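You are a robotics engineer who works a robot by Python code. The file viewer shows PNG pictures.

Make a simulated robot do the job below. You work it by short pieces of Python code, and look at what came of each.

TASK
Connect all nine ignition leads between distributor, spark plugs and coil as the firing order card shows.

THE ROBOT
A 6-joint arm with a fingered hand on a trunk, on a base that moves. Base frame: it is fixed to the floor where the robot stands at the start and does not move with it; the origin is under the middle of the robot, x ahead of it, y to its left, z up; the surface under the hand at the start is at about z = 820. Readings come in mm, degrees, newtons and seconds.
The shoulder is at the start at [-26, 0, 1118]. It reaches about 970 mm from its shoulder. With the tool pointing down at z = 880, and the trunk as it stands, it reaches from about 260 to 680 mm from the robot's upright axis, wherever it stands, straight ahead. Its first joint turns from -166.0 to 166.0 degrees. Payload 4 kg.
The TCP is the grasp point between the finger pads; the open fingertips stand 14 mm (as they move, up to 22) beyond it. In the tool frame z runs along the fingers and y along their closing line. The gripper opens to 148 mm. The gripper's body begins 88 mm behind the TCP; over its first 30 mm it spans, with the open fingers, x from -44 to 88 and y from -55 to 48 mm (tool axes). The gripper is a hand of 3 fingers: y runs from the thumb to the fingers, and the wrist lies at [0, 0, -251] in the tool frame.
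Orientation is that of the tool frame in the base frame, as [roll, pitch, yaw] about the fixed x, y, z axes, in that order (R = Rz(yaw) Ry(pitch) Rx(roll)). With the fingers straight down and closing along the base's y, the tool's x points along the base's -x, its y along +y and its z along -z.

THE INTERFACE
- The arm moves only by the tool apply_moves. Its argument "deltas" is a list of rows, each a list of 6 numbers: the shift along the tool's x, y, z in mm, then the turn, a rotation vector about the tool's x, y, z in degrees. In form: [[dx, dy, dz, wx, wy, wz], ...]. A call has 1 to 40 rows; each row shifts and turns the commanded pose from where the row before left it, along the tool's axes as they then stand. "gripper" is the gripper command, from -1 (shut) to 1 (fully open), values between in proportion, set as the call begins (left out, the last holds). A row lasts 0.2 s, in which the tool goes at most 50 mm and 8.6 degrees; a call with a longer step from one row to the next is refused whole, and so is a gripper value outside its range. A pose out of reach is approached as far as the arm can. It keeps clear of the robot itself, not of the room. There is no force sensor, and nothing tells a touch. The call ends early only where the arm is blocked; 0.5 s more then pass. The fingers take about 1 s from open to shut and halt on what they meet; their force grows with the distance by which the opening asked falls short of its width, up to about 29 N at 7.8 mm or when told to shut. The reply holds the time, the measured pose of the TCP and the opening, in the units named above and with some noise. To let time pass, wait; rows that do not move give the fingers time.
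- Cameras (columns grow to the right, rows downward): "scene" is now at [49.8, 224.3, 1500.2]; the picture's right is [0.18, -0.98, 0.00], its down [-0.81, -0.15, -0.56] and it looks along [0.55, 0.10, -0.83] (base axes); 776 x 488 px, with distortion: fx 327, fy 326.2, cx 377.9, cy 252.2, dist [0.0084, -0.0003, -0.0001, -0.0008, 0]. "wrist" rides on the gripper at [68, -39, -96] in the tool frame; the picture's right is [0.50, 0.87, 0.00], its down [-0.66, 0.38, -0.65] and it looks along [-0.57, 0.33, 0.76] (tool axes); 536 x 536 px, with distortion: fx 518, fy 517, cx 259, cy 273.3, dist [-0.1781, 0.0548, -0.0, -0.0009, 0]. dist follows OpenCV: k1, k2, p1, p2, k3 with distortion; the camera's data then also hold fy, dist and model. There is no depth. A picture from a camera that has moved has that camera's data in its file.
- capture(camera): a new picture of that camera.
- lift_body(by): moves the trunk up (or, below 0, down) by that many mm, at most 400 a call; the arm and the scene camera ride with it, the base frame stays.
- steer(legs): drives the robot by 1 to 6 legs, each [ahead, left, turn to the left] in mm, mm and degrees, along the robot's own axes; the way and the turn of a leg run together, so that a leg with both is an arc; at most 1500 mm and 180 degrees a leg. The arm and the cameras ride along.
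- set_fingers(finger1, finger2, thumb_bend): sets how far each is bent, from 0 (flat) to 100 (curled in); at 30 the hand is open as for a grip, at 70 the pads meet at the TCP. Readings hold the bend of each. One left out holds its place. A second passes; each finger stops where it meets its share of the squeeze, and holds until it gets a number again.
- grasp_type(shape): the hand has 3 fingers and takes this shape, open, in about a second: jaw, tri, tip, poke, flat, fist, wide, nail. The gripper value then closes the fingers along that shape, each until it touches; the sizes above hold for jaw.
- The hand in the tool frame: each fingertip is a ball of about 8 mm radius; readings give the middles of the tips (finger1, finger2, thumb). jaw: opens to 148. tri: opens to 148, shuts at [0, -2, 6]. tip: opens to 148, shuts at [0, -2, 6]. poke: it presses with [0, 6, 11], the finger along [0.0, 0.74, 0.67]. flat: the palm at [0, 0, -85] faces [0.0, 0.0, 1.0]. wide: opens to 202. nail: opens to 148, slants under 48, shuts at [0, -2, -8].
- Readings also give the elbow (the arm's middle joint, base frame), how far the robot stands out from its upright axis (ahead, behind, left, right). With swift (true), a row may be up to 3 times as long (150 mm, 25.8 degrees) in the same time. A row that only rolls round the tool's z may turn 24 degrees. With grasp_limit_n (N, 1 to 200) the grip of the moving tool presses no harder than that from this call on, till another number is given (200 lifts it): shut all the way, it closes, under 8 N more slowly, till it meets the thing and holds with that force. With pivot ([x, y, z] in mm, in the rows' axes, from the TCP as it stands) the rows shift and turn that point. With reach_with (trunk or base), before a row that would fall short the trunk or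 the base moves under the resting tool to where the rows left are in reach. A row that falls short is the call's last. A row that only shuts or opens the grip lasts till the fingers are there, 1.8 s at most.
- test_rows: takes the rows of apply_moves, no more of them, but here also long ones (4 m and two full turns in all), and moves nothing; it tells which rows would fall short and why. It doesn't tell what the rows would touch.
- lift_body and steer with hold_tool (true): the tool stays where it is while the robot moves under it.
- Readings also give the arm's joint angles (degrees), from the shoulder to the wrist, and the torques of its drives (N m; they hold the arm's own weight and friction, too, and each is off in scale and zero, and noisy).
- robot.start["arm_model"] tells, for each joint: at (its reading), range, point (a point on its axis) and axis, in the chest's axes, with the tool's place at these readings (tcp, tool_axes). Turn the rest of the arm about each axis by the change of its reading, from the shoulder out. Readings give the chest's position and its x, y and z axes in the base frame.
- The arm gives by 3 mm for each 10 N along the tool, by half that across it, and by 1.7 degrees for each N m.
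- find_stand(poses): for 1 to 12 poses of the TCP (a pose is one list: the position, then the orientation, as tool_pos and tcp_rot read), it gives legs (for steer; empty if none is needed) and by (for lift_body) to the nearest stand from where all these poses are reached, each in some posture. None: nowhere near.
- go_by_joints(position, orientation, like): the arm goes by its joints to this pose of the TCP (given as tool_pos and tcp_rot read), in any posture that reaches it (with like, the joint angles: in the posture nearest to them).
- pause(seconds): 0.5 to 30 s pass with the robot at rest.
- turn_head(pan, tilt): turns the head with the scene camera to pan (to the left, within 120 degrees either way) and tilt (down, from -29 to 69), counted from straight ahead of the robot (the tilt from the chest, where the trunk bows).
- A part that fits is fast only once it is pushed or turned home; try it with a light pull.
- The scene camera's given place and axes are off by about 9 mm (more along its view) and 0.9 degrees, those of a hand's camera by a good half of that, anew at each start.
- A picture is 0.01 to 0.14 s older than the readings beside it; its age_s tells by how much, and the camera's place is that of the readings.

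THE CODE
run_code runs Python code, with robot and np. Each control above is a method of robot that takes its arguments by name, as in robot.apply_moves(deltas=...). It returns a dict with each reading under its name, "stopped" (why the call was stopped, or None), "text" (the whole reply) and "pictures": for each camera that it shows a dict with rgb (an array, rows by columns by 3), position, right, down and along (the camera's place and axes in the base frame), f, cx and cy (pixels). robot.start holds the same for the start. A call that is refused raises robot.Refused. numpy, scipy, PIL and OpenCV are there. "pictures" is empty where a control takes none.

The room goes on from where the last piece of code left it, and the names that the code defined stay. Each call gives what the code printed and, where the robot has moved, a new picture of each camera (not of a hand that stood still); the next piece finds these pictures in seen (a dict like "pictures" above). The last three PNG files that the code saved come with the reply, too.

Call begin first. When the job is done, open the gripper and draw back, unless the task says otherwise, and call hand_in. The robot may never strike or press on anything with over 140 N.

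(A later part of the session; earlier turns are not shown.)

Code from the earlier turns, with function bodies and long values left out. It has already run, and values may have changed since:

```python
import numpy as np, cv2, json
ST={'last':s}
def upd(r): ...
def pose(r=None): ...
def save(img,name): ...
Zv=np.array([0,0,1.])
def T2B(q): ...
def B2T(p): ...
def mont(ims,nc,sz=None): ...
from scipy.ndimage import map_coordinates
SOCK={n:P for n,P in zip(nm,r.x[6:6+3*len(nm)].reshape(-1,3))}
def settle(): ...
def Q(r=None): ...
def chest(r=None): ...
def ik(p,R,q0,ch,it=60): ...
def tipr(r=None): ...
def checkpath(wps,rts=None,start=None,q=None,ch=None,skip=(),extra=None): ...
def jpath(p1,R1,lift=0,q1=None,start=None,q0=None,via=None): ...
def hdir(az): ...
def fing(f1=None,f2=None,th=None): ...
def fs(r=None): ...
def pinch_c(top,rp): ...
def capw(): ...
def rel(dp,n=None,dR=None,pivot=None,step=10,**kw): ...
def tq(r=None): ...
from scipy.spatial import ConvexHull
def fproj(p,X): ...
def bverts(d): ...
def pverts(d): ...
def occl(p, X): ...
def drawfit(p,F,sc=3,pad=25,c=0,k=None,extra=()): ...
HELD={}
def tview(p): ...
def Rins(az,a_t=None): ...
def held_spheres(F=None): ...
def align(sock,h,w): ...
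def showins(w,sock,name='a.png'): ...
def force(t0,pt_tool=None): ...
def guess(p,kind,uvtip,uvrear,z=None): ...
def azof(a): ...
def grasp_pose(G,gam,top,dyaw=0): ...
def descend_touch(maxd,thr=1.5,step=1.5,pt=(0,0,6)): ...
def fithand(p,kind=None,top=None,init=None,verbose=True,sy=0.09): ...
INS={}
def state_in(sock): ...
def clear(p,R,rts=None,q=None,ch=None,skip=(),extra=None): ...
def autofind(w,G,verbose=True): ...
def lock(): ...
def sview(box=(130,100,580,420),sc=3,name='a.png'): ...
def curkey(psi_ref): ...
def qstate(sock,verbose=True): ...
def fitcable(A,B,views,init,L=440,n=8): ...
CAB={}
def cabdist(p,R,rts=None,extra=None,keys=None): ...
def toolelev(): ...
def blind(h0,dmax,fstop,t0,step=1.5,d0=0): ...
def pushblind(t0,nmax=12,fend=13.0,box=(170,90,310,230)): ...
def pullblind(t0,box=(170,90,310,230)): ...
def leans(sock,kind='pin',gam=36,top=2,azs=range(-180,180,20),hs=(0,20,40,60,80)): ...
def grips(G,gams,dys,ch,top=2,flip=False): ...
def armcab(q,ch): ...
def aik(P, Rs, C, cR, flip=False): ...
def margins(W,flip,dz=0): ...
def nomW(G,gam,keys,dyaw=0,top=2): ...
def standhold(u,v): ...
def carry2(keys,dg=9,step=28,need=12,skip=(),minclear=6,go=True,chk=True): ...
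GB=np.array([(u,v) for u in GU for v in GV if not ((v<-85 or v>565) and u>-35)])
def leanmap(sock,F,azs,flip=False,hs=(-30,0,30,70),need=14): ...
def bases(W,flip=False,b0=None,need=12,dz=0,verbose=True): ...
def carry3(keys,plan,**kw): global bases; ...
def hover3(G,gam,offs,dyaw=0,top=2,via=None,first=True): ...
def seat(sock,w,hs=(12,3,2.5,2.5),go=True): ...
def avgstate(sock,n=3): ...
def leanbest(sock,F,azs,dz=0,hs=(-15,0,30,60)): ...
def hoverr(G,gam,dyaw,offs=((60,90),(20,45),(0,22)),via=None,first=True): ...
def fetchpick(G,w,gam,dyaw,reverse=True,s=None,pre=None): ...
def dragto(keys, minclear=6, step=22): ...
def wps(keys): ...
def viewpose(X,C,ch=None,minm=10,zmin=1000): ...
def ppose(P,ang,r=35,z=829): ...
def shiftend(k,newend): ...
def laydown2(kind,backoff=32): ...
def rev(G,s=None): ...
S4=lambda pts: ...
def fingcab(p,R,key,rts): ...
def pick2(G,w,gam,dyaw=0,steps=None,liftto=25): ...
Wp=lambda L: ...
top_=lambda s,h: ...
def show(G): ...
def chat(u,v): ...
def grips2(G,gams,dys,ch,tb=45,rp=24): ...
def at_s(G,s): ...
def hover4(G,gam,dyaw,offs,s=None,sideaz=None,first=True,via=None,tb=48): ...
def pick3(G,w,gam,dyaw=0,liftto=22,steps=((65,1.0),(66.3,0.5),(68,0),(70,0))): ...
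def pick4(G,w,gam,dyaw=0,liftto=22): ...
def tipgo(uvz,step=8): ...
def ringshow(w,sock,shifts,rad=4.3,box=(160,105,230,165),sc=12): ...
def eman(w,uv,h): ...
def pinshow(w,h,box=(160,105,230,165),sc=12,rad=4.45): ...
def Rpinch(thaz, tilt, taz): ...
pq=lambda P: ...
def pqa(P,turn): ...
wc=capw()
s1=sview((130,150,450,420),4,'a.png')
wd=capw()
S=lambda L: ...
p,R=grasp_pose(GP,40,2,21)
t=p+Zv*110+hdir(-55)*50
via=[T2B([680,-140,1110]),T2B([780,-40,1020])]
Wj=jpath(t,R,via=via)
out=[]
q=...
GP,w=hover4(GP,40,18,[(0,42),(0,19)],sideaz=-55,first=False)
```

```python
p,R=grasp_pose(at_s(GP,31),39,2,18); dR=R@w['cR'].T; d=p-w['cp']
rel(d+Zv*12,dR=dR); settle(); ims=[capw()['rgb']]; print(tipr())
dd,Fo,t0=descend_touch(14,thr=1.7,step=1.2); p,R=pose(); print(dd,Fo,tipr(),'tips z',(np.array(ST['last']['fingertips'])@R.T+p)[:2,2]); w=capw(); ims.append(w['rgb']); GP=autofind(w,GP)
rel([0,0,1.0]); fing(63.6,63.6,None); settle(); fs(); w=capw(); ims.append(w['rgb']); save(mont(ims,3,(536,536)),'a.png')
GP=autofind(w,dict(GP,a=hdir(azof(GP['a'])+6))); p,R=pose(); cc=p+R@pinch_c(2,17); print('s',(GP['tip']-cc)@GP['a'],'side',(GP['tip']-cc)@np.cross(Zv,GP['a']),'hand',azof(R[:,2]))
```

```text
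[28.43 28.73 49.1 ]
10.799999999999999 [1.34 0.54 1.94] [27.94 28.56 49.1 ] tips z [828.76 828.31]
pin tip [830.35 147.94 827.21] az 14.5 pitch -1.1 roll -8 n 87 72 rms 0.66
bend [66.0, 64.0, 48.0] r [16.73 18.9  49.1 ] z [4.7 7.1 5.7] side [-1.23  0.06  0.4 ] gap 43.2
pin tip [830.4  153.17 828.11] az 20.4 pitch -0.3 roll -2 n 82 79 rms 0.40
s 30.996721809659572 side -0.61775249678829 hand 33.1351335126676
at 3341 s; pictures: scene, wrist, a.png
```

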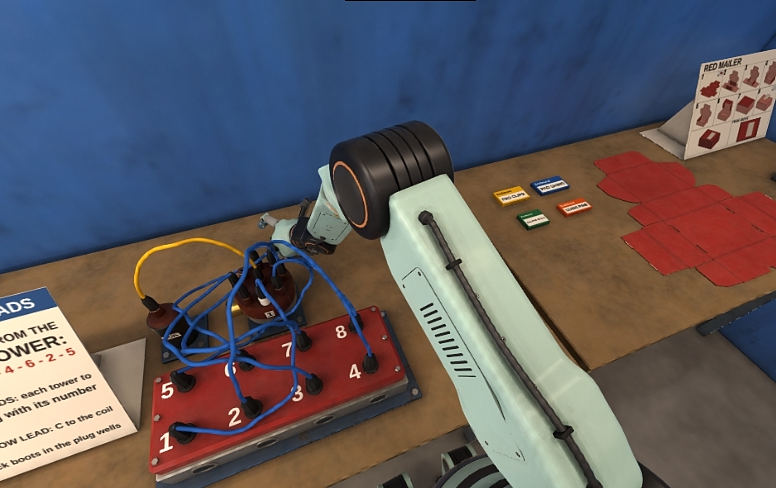

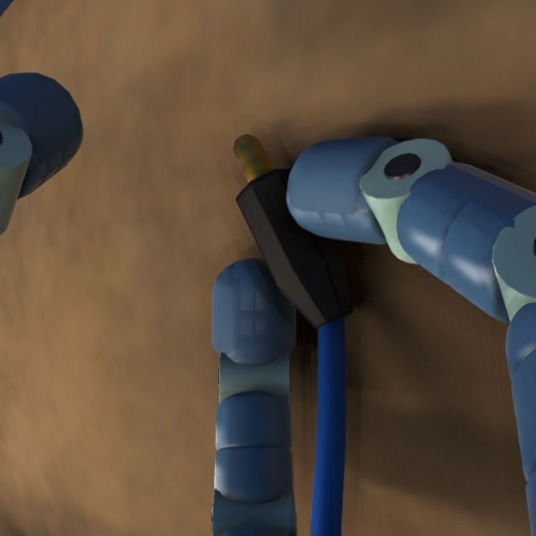

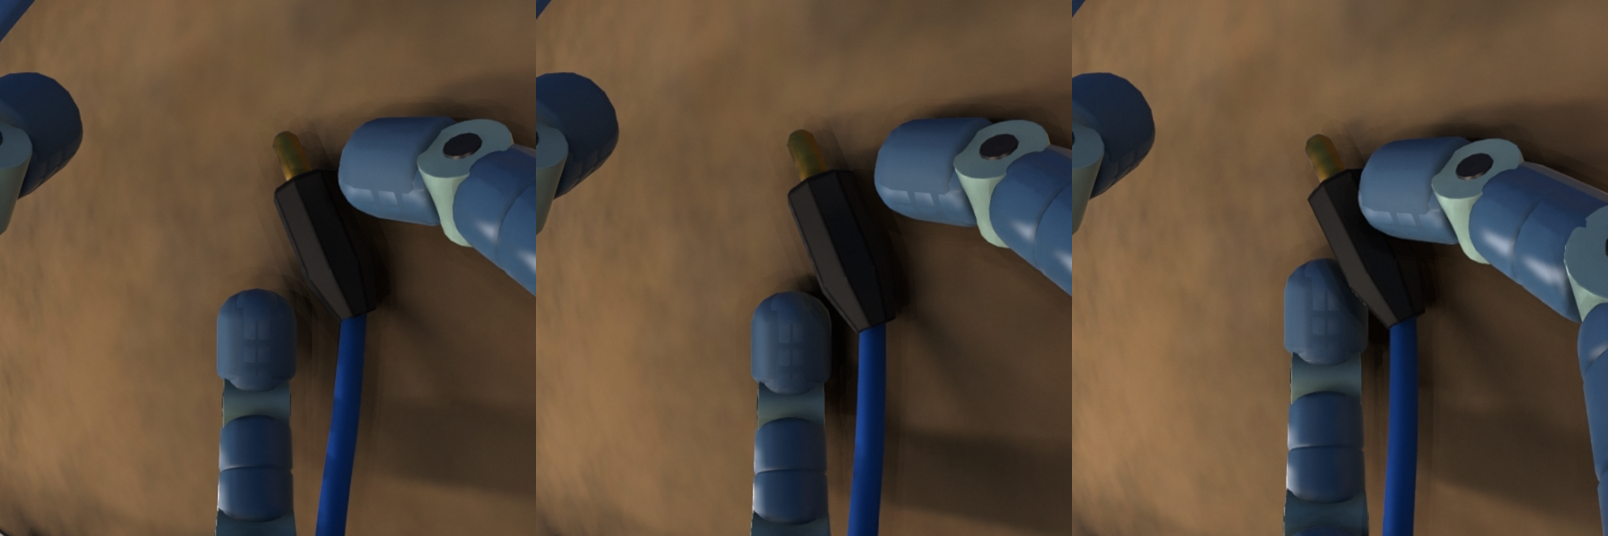

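```python
fing(59.5,59.5,None); rel([0,0,8],step=5); settle(); w=capw(); GP=autofind(w,GP); print(show(GP))
grips2(GP,(39,),(4,7,10),chest(),tb=48,rp=20)
```

```text
pin tip [830.26 150.06 826.68] az 17.6 pitch -0.8 roll 2 n 90 82 rms 0.36
('pin', array([830., 150., 827.]), 18)
4 39 no ik
7 39 [-14.  51.  91. 161.  22.  10.] (12.0, 'in_t2', 40) {5: (-5, 40), 2: (17, 40), 8: (-17, 40)} arm (-17, '8')
10 39 [-13.  51.  91. 152.  22.  15.] (21.9, 'in_t2', 40) {5: (3, 40), 8: (-16, 29)} arm (-7, '8')
at 3343 s; pictures: scene, wrist
```

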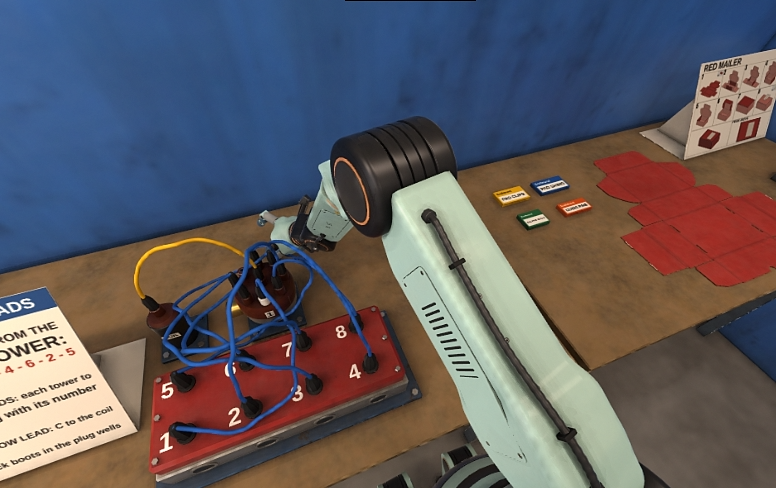

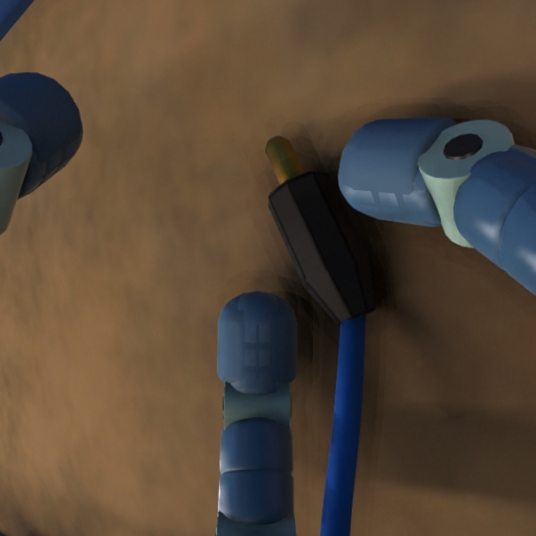

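```python
GP,w=hover4(GP,40,12,[(0,13)],sideaz=0,first=False); print(show(GP))
assert 12<azof(GP['a'])<26
pick4(GP,w,40,29.5-azof(GP['a']))
```

```text
cab {5: (12, 40), 8: (-8, 29)} (30.5, 'in_t2', 40)
pin tip [831.27 149.82 827.18] az 17.4 pitch -0.5 roll 1 n 85 82 rms 0.29
('pin', array([831., 150., 827.]), 17)
(25.9, 'in_t2', 40)
touch after 4.0 [-0.26 -0.36  2.08] [19.9  20.07 49.1 ] tips z [829.93 829.29]
bend [65.0, 65.0, 48.0] r [16.32 15.23 49.1 ] z [7.2 6.7 5.7] side [-1.34  0.82  0.4 ] gap 43.1
bend [65.0, 65.0, 48.0] r [16.32 15.23 49.1 ] z [7.2 6.7 5.7] side [-1.34  0.82  0.4 ] gap 43.3
at 3358 s; pictures: scene, wrist, a.png
```

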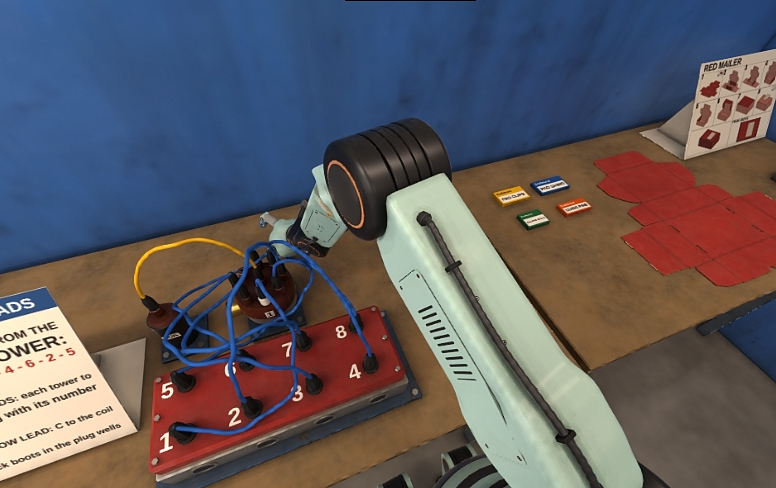

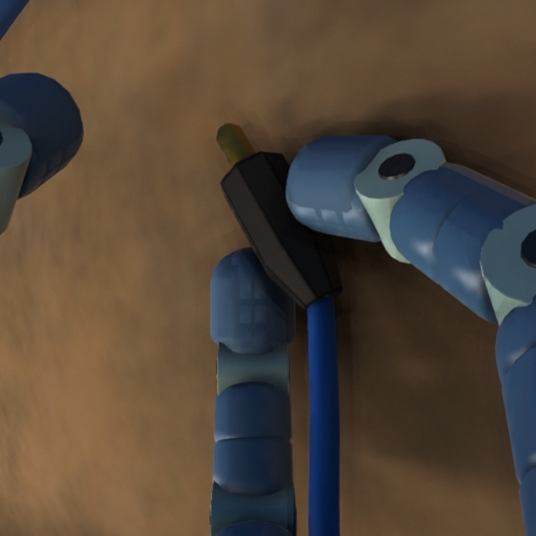

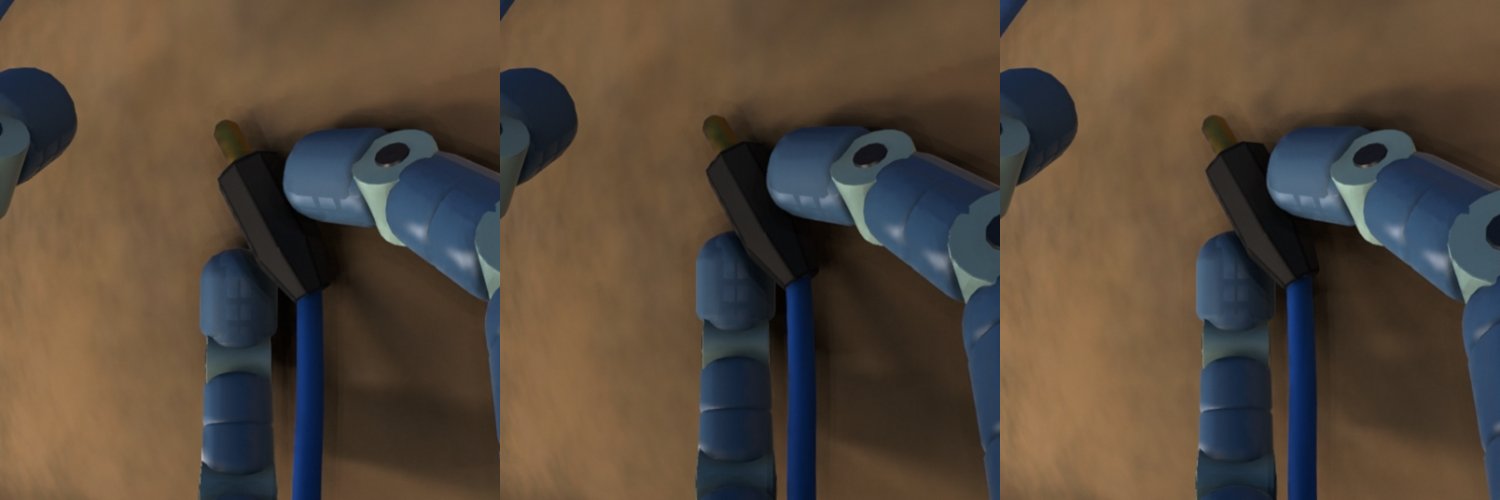

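```python
rel(Zv*10+hdir(-75)*12,step=6); settle(); w=capw(); F=fithand(w); HELD['F']=F; a1=drawfit(F['q'],F,k=0)
fing(72,72,None); settle(); fs(); w=capw(); F=fithand(w); HELD['F']=F; save(mont([a1,drawfit(F['q'],F,k=0)],2,(600,600)),'a.png')
```

```text
in hand: tip [  5.54 -12.65  35.2 ] gam 38.4 yaw 8.6 s 34.7 off [-0.18  2.17] n 93 88 rms 0.33
bend [65.0, 67.0, 48.0] r [14.69 13.09 49.1 ] z [7.8 6.6 5.7] side [-3.75  3.52  0.4 ] gap 40.0
in hand: tip [  3.41 -16.31  36.  ] gam 39.3 yaw 4.2 s 35.1 off [0.22 2.66] n 83 74 rms 0.42
at 3361 s; pictures: scene, wrist, a.png
```

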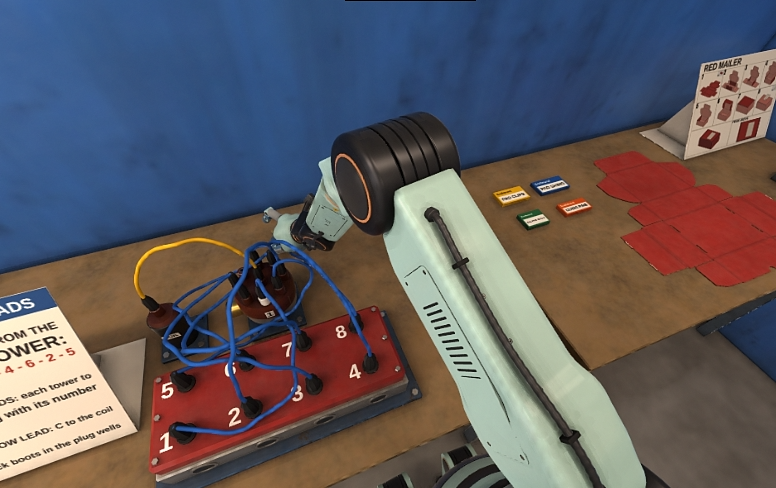

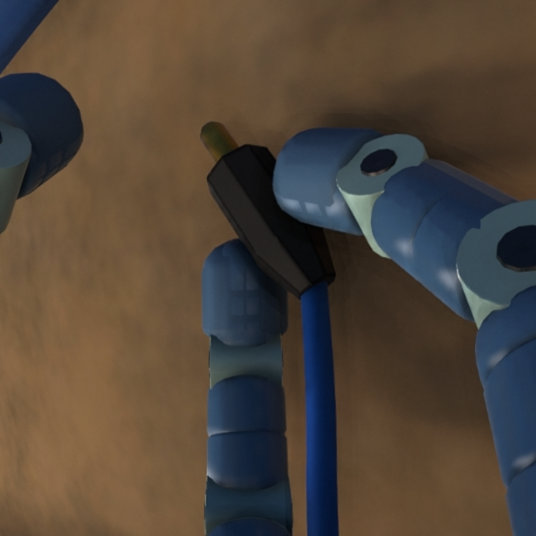

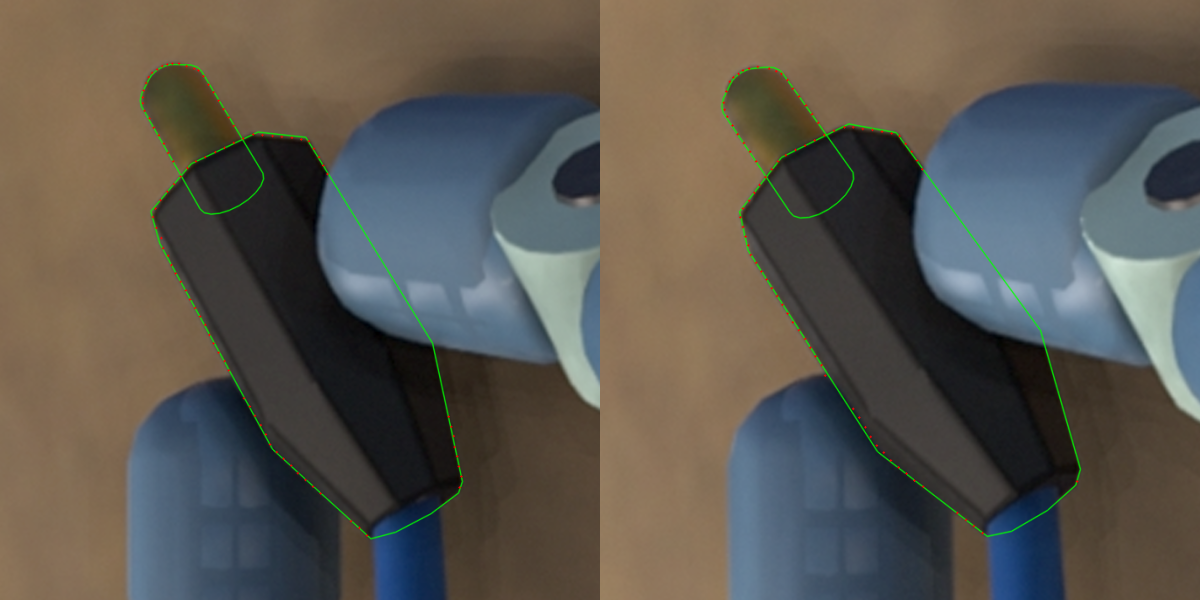

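```python
lock(); F=HELD['F']; print(curkey(30)); CAB8=CAB.pop(8); rts=tipr()
for lean in (40,43,46,49,52):
    R=Rins(lean,F['a']); print(lean,[clear(SOCK['t8']+Zv*h-R@F['tip'],R,rts,skip=('t8',)) for h in (10,0,-9,-15)])
keys=[((832,130,905),30,15,0),((770,150,975),35,55,5),((700,190,1000),40,90,28),((655,212,1000),40,90,20),((639,212,988),40,90,6)]
W,ends=wps(keys); m,q=margins(W,False); print(ends)
for v in (-80,160,280,320,400,440,480):
    j=int(np.argmin(np.linalg.norm(GB-(120,v),axis=1))); print(GB[j],m[j,::2].round(0).astype(int),m[j,-1].round(0),[armcab(x,chat(*GB[j]))[0] for x in q[j,::2]])
print([(min(cabdist(a,b,rts,held_spheres()).items(),key=lambda x:x[1]),clear(a,b,rts,extra=held_spheres())[:2]) for a,b in W[::2]+W[-1:]])
```

```text
thumb 67.7
anchored: tip moved [ 0.03  0.05 -0.05] gam 39.4 61 54 rms 0.48
(array([839.55, 146.16, 845.45]), 24.936892192702686, 0.8955003478774742, -5.002574311966413)
40 [(10.5, 'in_t4', 0), (6.3, 'in_t4', 1), (2.8, 'in_t4', 1), (2.7, 'in_t4', 1)]
43 [(10.9, 'in_t4', 0), (6.9, 'in_t3', 8), (3.2, 'in_t3', 9), (2.8, 'in_t3', 9)]
46 [(11.0, 'in_t3', 8), (6.5, 'in_t3', 8), (2.4, 'in_t3', 9), (2.0, 'in_t3', 9)]
49 [(10.8, 'in_t3', 8), (6.2, 'in_t3', 8), (1.7, 'in_t3', 9), (1.2, 'in_t3', 9)]
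52 [(10.6, 'in_t3', 8), (5.9, 'in_t3', 8), (1.0, 'in_t3', 9), (0.5, 'in_t3', 9)]
[4, 12, 22, 25, 28]
[120. -80.] [ 14   5  11  24  17  16  -7 -29 -49 -67 -81 -94 -84 -79 -77] -77.0 [18, 41, 67, 86, 102, 97, 13, 10, 9, 4, -9, -19, -20, -21, -24]
[120. 160.] [27 23 25 31 43 39 36 31 26 20 16 12 12 10  7] 7.0 [-15, 14, 48, 77, 96, 103, 96, 91, 86, 82, 80, 81, 91, 89, 79]
[120. 280.] [34 32 35 40 49 49 34 33 30 27 24 22 22 19 15] 15.0 [-38, -3, 34, 62, 80, 91, 92, 100, 108, 105, 103, 102, 107, 104, 93]
[120. 320.] [37 36 39 44 52 45 24 28 30 28 26 25 24 21 17] 17.0 [-47, -10, 28, 54, 73, 85, 87, 100, 106, 105, 105, 105, 110, 107, 95]
[120. 400.] [43 44 48 41 28 14 -2  7 16 27 29 29 28 25 20] 20.0 [-57, -26, 3, 29, 52, 65, 55, 85, 94, 100, 106, 109, 114, 110, 99]
[120. 440.] [ 47  37  22  16   7  -6 -18  -8   4  17  29  30  29  26  21] 21.0 [-60, -42, -19, 10, 32, 23, 42, 51, 80, 95, 104, 110, 115, 111, 99]
[120. 480.] [ 19   9  -6 -10 -17 -27 -37 -24 -10   5  22  31  31  27  21] 21.0 [-60, -63, -64, -29, 6, 31, 49, 52, 54, 85, 101, 110, 115, 111, 98]
[((5, (21, 40)), (17.5, 'table')), ((5, (57, 40)), (50.2, 'table')), ((6, (77, 29)), (71.5, 'in_t6')), ((6, (81, 14)), (72.4, 'dist')), ((4, (70, 12)), (65.2, 'in_t4')), ((4, (68, 12)), (64.7, 'in_t4')), ((4, (73, 12)), (72.5, 'in_t4')), ((4, (69, 11)), (65.8, 'in_t4')), ((4, (63, 10)), (60.0, 'in_t4')), ((4, (57, 9)), (54.9, 'in_t4')), ((4, (53, 8)), (50.7, 'in_t4')), ((4, (45, 44)), (40.4, 'in_t4')), (('y', (20, 12)), (23.2, 'in_t4')), (('y', (9, 12)), (22.3, 'in_t4')), (('y', (11, 12)), (22.2, 'in_t3')), (('y', (11, 12)), (22.2, 'in_t3'))]
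at 3362 s; pictures: scene, wrist
```

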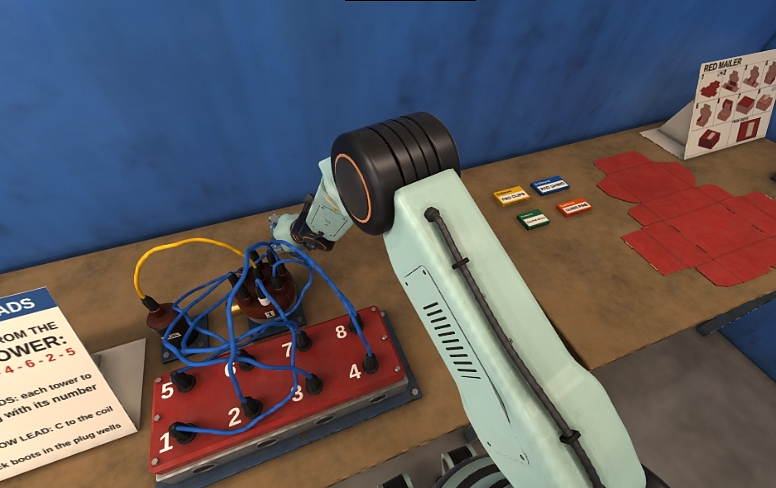

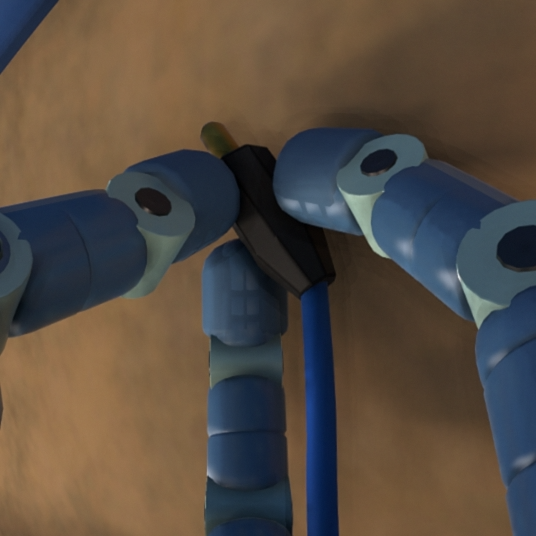

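```python
keys=[((834,135,885),38,3,0),((802,140,940),42,35,0),((770,152,975),42,58,5),((700,190,1000),42,90,26),((660,212,1000),42,90,18),((641,212,988),42,90,4)]
W,ends=wps(keys); m,q=margins(W,False); print(ends)
for v in (-80,280,440):
    j=int(np.argmin(np.linalg.norm(GB-(120,v),axis=1))); print(GB[j],m[j].round(0).astype(int),[armcab(x,chat(*GB[j]))[0] for x in q[j,::2]])
j0=int(np.argmin(np.linalg.norm(GB-(120,-80),axis=1))); assert m[j0,:ends[1]+1].min()>=10
ok=carry3(keys[:4],[(0,ends[1]+1,(118.,-76.)),(ends[1],ends[3]+1,(122.,295.))]); print(ok,curkey(42))
```

```text
[4, 10, 15, 24, 27, 30]
[120. -80.] [ 14  13  13  14  15  13  15  21  29  34  30  27  25  17  -2 -21 -31 -40 -49 -58 -66 -74 -81 -87 -94 -90 -87 -83 -83 -82 -79] [18, 44, 66, 77, 95, 105, 95, 35, 9, 8, 4, -8, -19, -20, -22, -24]
[120. 280.] [34 36 38 40 43 42 42 44 47 51 53 50 46 40 33 25 28 31 30 29 28 26 25 24 22 22 21 20 18 16 15] [-38, -19, 0, 32, 60, 72, 82, 86, 92, 105, 105, 103, 102, 106, 103, 92]
[120. 440.] [ 47  38  28  18   7   6   4   0  -5 -12 -19 -18 -19 -20 -21 -23 -15  -7   1   8  16  24  30  30  30  29  29  28  26  23  20] [-60, -62, -58, -45, -45, -11, 17, 37, 49, 74, 94, 104, 110, 115, 111, 98]
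  gam 39.4 yaw 3.9 s 34.9 off 2.5 56 65 side [-3.7  3.5  0.2] r [14.7 13.1 14.2]
   base [124. 297.] tool moved [-0.9  6.4 -0.3] None
  gam 38.9 yaw 2.8 s 34.9 off 2.1 47 57 side [-3.7  2.7  0.9] r [14.7 12.2 12.6]
  gam 38.6 yaw 2.5 s 35.2 off 2.3 47 58 side [-3.7  2.7  0.9] r [14.7 12.2 12.6]
  gam 38.7 yaw 2.7 s 34.4 off 2.0 42 48 side [-4.3  2.7  0.9] r [13.7 12.2 12.6]
True (array([ 699.69,  189.9 , 1002.4 ]), 42, 87.7679408388237, 24.47514467275076)
at 3377 s; pictures: scene, wrist, b.png
```

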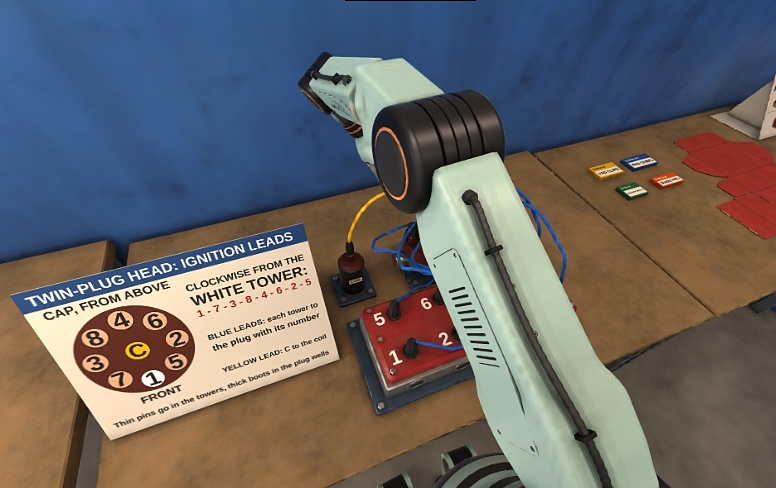

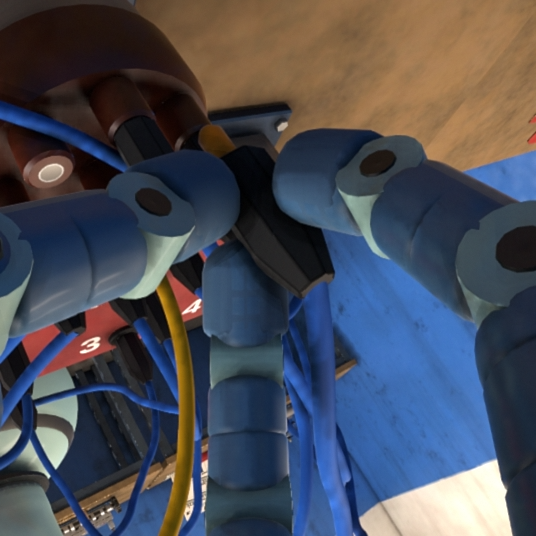

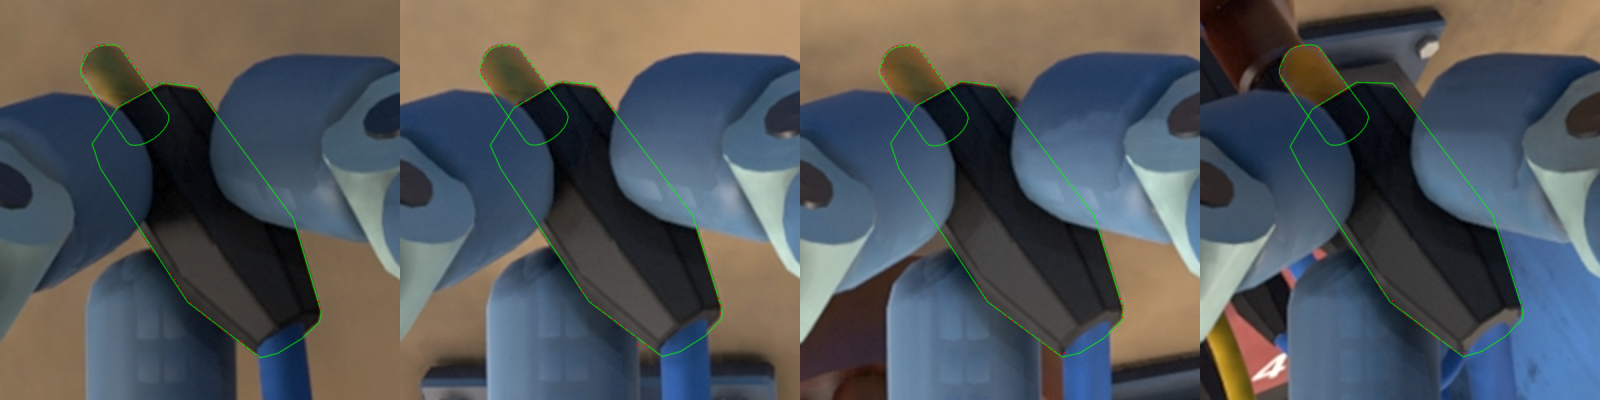

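```python
standhold(126,425)
ok=carry3(keys[4:],[(0,8,(126.,425.))]); print(ok,curkey(42),Q())
w=qstate('t8'); print(B2T(w['cp']-pose()[0])); save(showins(w,'t8',None),'a.png')
```

```text
base [128. 428.] tool moved [ 0.2 -2.2 -0.9] None
  gam 38.7 yaw 2.6 s 34.2 off 1.7 41 49 side [-4.3  2.7  0.9] r [13.7 12.2 12.6]
  gam 38.3 yaw 2.3 s 34.9 off 2.7 39 53 side [-4.3  2.7  0.9] r [13.7 12.2 12.6]
True (array([641.85, 211.51, 985.9 ]), 42, 89.63515592421304, 3.7940145730027552) [  8.6  46.2  56.1 -29.4  93.7 125.6]
g 38.4 yaw 2.3 s 34.9 off 2.7 40 54 e [ 3.56 -0.59 32.17] tilt [-0.3   0.14] rings 1 cpu 1.1 0.0
[-0.15 -1.33  0.53]
at 3382 s; pictures: scene, wrist, b.png, a.png
```

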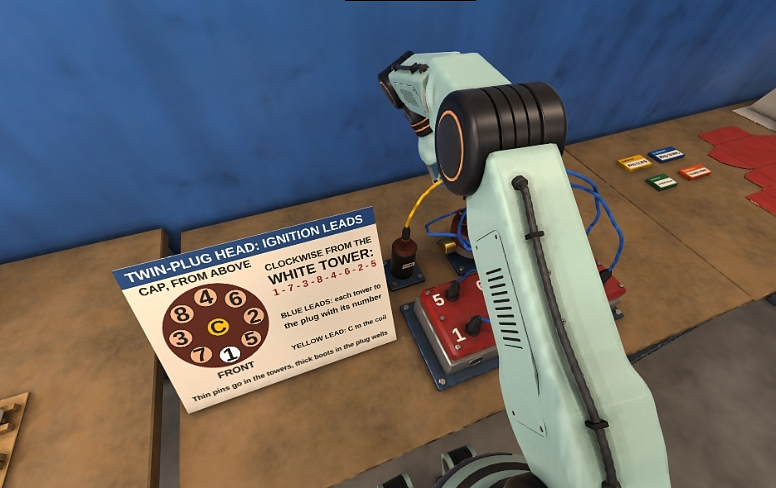

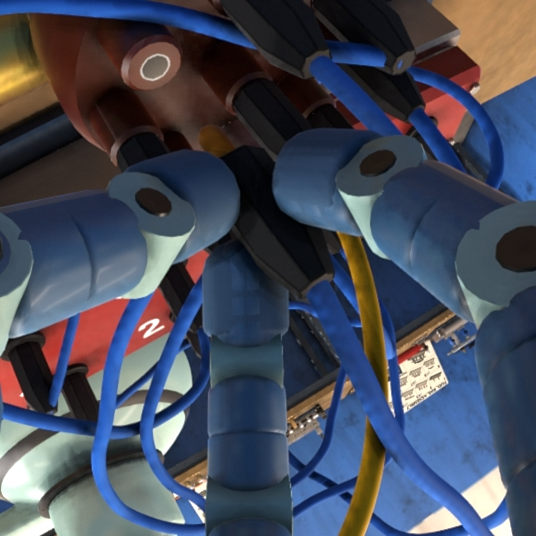

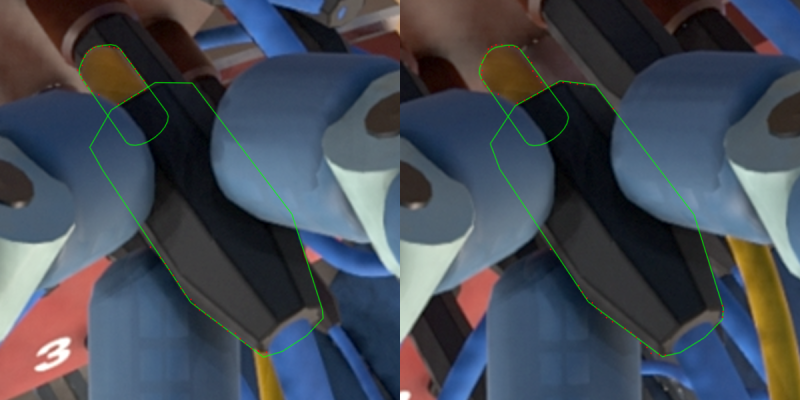

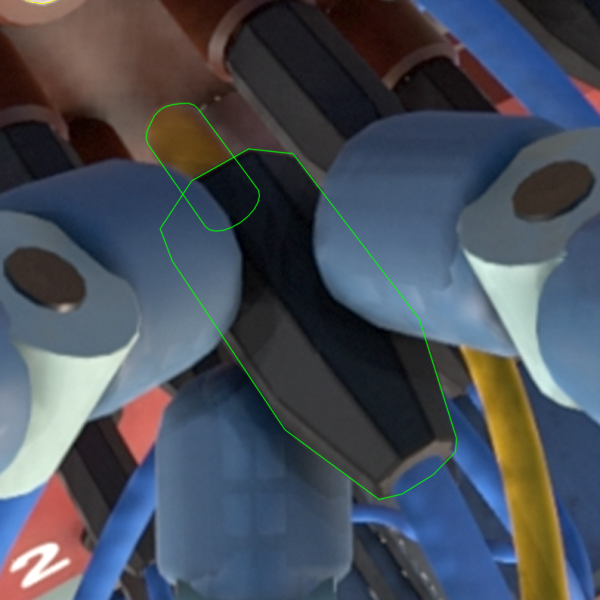

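```python
t0=tq(); ims=[]
for h in (16,7,3):
    align('t8',h,w); w=qstate('t8'); Fo=force(t0); print('   F',Fo.round(1)); ims.append(w['rgb'])
    if np.linalg.norm(Fo)>2.5 or w['nr']==0: break
save(mont(ims,len(ims),(536,536)),'b.png'); save(pinshow(w,w['e'][2],box=(170,90,240,150)),'a.png')
```

```text
g 38.9 yaw 1.7 s 34.7 off 2.5 42 56 e [ 2.15  1.23 17.14] tilt [-0.47  1.01] rings 0 cpu 1.3 0.0
   F [0.  0.3 0.3]
at 3383 s; pictures: scene, wrist, b.png, a.png
```

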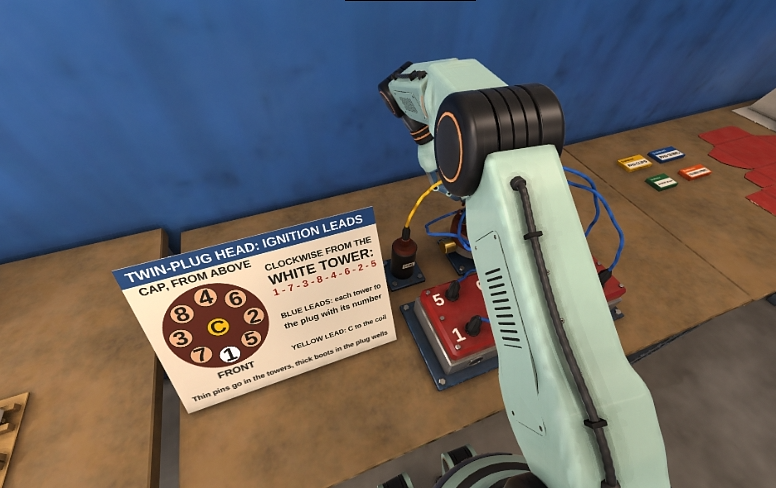

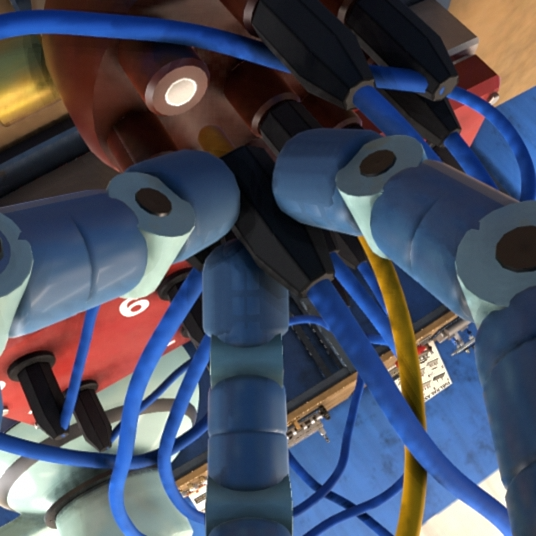

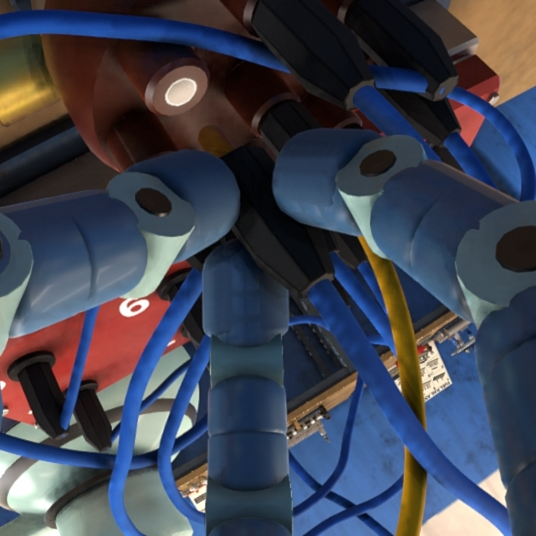

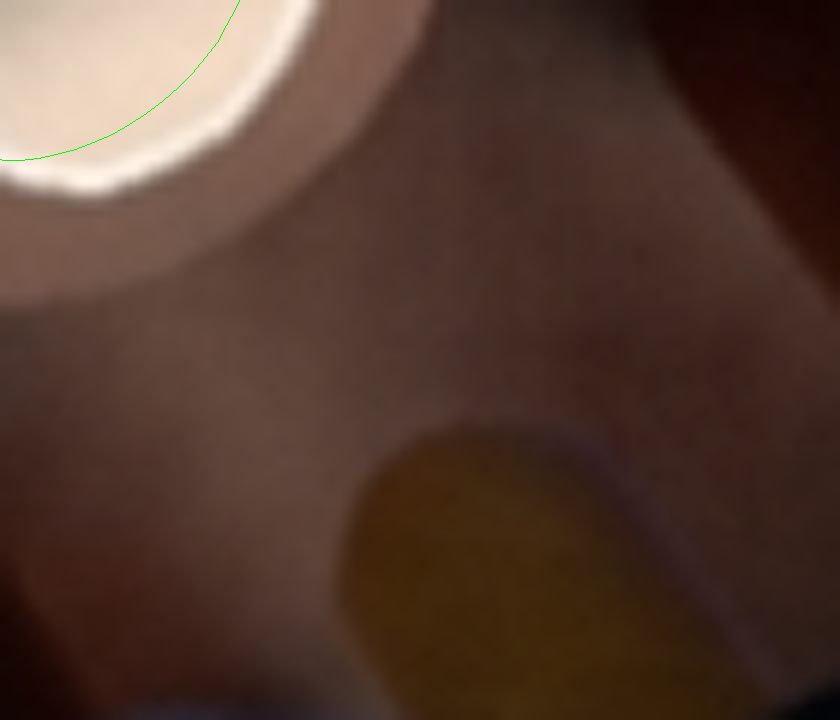

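```python
def ring2(p,k,search=9):
    X=SOCK[k]; g=cv2.GaussianBlur(p['rgb'].astype(np.float32)[:,:,1:].mean(2),(0,0),0.6); a=np.linspace(0,2*np.pi,60,endpoint=False); cc=np.c_[np.cos(a),np.sin(a),0*a]
    c0=fproj(p,X[None])[0]; I=fproj(p,X+cc*4.55); O=fproj(p,X+cc*5.5); vis=~occl(p,X+cc*5.3); F=HELD['F']; q=tview(p)
    for Vv in (bverts(F['d']),pverts(F['d'])):
        uv=fproj(q,Vv@F['M'].T+F['tip']); h=uv[ConvexHull(uv).vertices].astype(np.float32); vis&=np.array([cv2.pointPolygonTest(h,(float(x),float(y)),True)<-4 for x,y in I])
    D=np.mgrid[-search:search+.1:0.25,-search:search+.1:0.25].reshape(2,-1).T
    v=[map_coordinates(g,[(x[vis][None]+D[:,None])[...,1],(x[vis][None]+D[:,None])[...,0]],order=1) for x in (I,O)]; s=(v[0]-v[1]).mean(1); k_=s>s.max()*0.96
    return c0+D[k_].mean(0),s.max(),vis.mean()
def cstate(sock,h=None):
    w=capw(); F=HELD['F']; w['tipw']=w['cp']+w['cR']@F['tip']; w['aw']=w['cR']@F['a']; uv,s,vis=ring2(w,sock); hn=w['tipw'][2]-SOCK[sock][2]
    w['e']=eman(w,uv,hn if h is None else h); print('uv',uv.round(1),'score %.0f vis %.2f'%(s,vis),'hnom %.1f'%hn,'e',B2T(w['e']).round(2),'tilt',np.degrees(B2T(w['aw'])[:2]).round(1)); return w
es=[]
for k in range(4): w=cstate('t8'); es.append(w['e'])
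w['e']=np.mean(es,0); print(B2T(w['e']))
assert np.linalg.norm(w['e'][:2])<3.5
align('t8',7,w); w=qstate('t8'); es=[]
for k in range(4): w=cstate('t8'); es.append(w['e'])
w['e']=np.mean(es,0); print(B2T(w['e']),force(t0)); save(pinshow(w,w['e'][2],box=(165,85,235,145)),'a.png')
```

```text
uv [180.6  91.7] score 105 vis 1.00 hnom 17.1 e [ 1.53  1.27 17.14] tilt [-0.5  1. ]
uv [180.6  91.7] score 108 vis 1.00 hnom 17.1 e [ 1.53  1.27 17.14] tilt [-0.5  1. ]
uv [180.6  91.7] score 103 vis 1.00 hnom 17.1 e [ 1.53  1.27 17.14] tilt [-0.5  1. ]
uv [180.6  91.8] score 112 vis 1.00 hnom 17.1 e [ 1.54  1.26 17.14] tilt [-0.5  1. ]
[ 1.54  1.27 17.14]
g 39.3 yaw 1.7 s 34.0 off 1.8 47 57 e [0.63 0.3  5.84] tilt [0.06 0.32] rings 0 cpu 1.3 0.0
uv [192.7 113.5] score 96 vis 0.87 hnom 5.8 e [-1.21 -0.17  5.84] tilt [0.1 0.3]
uv [192.7 113.5] score 86 vis 0.87 hnom 5.8 e [-1.21 -0.17  5.84] tilt [0.1 0.3]
uv [192.7 113.5] score 89 vis 0.87 hnom 5.8 e [-1.21 -0.17  5.84] tilt [0.1 0.3]
uv [192.7 113.5] score 90 vis 0.87 hnom 5.8 e [-1.21 -0.17  5.84] tilt [0.1 0.3]
[-1.21 -0.17  5.84] [0.13 0.41 0.39]
at 3385 s; pictures: scene, wrist, a.png
```

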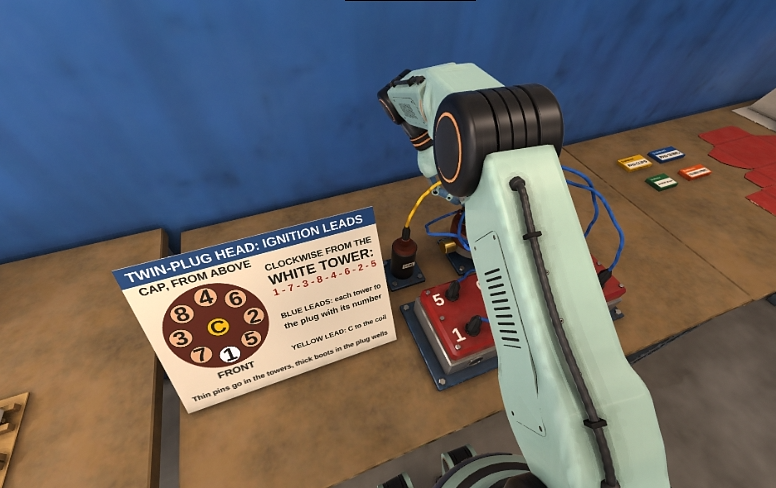

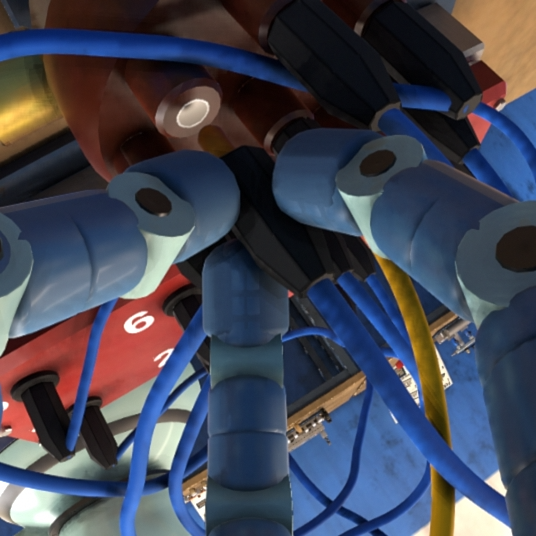

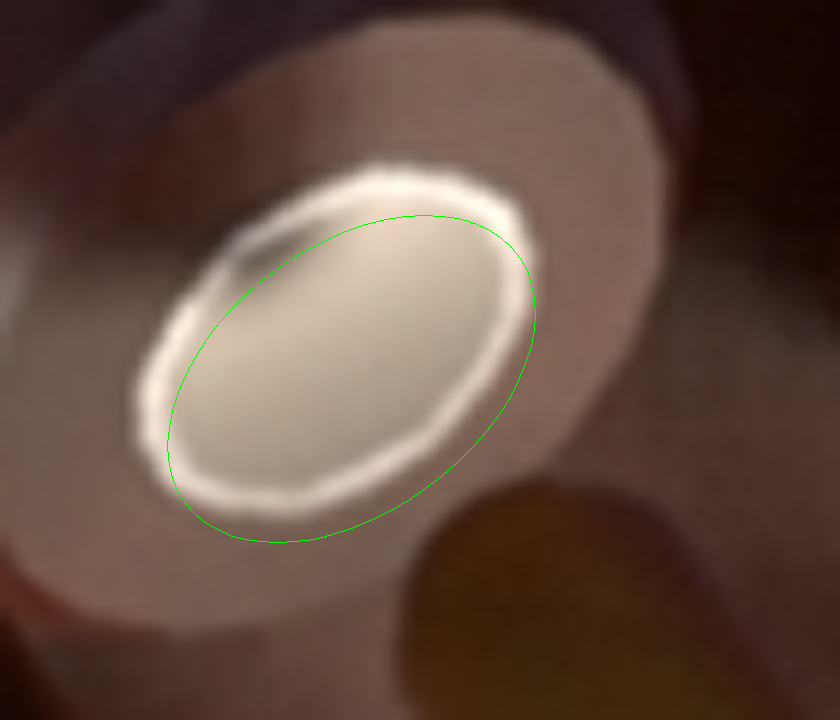

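```python
def havg(sock,n=5):
    hs=[]
    for k in range(n):
        upd(robot.pause(seconds=0.5)); p,R=pose(); hs.append((p+R@HELD['F']['tip'])[2]-SOCK[sock][2])
    print('h',np.round(hs,1)); return float(np.mean(hs))
h=havg('t8')+0.6; w=cstate('t8',h)
assert np.linalg.norm(w['e'][:2])<1.8
rel(-w['e']+Zv*3); settle(); h=havg('t8',3)+0.6; w=cstate('t8',h); print(force(t0)); save(pinshow(w,h,box=(165,90,235,150)),'a.png')
```

```text
h [6.3 6.2 6.2 6.2 6.2]
uv [192.7 113.5] score 90 vis 0.87 hnom 5.8 e [-0.04  0.16  6.84] tilt [0.1 0.3]
h [2.6 2.6 2.6]
uv [200.9 125. ] score 55 vis 0.63 hnom 1.2 e [1.15 0.42 3.22] tilt [0.  0.3]
[0.15 0.44 0.54]
at 3390 s; pictures: scene, wrist, a.png
```

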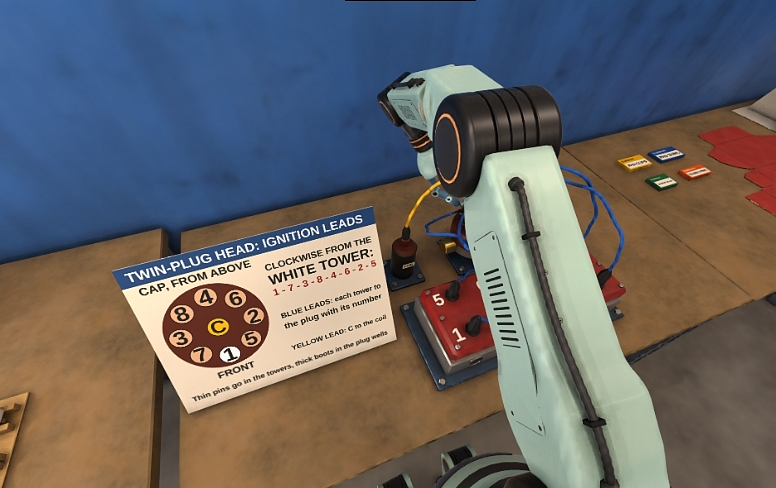

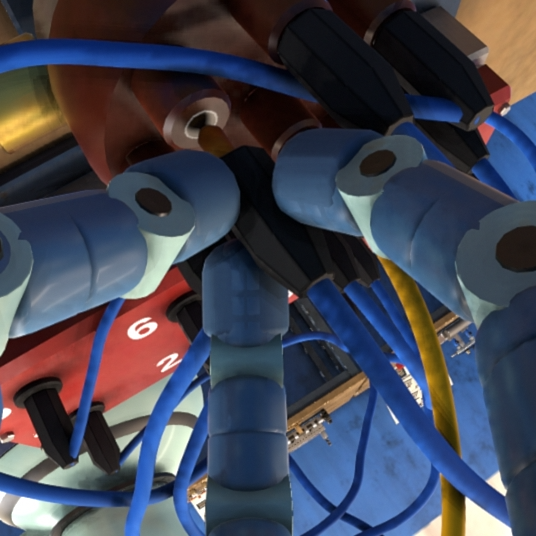

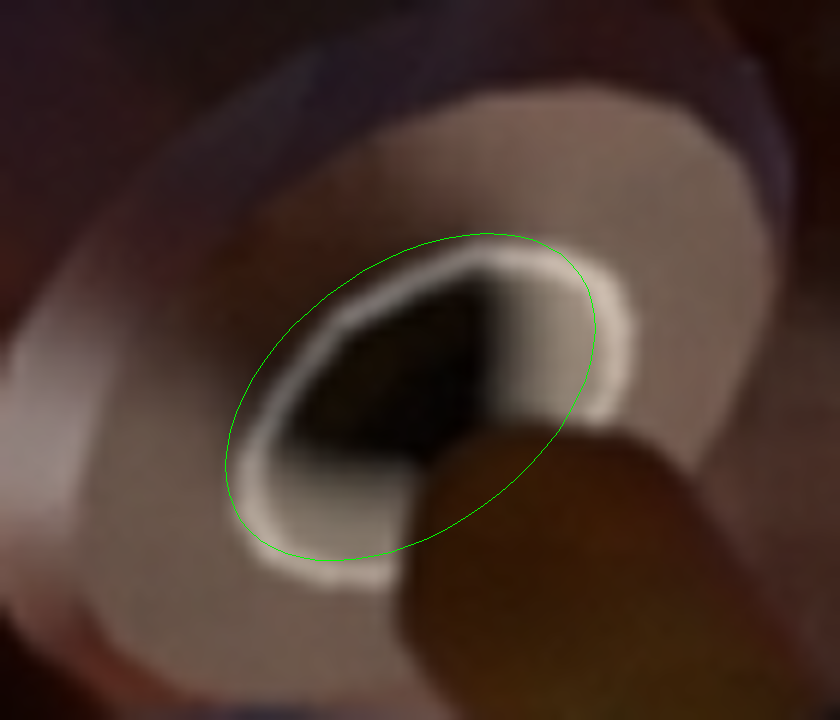

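```python
rel(T2B([-0.3,-0.1,0])); settle()
INS['t0']=tq(); INS['F0']=HELD['F']; d,dep,Fo=blind(2.4,8.3,7.5,INS['t0']); fs()
w=state_in('t8'); w=state_in('t8'); print(B2T(w['e']),HELD['F']['g'],HELD['F']['s'],HELD['F']['inl'],HELD['F']['n'],w['nr']); save(showins(w,'t8',None),'a.png')
```

```text
1.5/-0.9:0.0N(0.0,-0.0) 3.0/0.6:-0.1N(-0.0,-0.1) 4.5/1.8:0.7N(0.2,-0.0) 6.0/2.7:1.9N(0.8,-0.0) 7.5/3.8:2.9N(0.2,0.2) 9.0/4.7:4.1N(0.3,0.3) 10.5/6.5:3.4N(0.4,0.3) 12.0/7.4:4.9N(1.1,-0.1) 13.5/8.4:6.0N(1.0,-0.1)
bend [65.0, 67.0, 67.0] r [14.77 13.98 12.6 ] z [8.2 6.6 5.9] side [-2.41  2.18  0.9 ] gap 8.3
[-0.32  0.18 -8.31] 39.57449104150561 33.53590360625073 36 38 0
at 3400 s; pictures: scene, wrist, a.png
```

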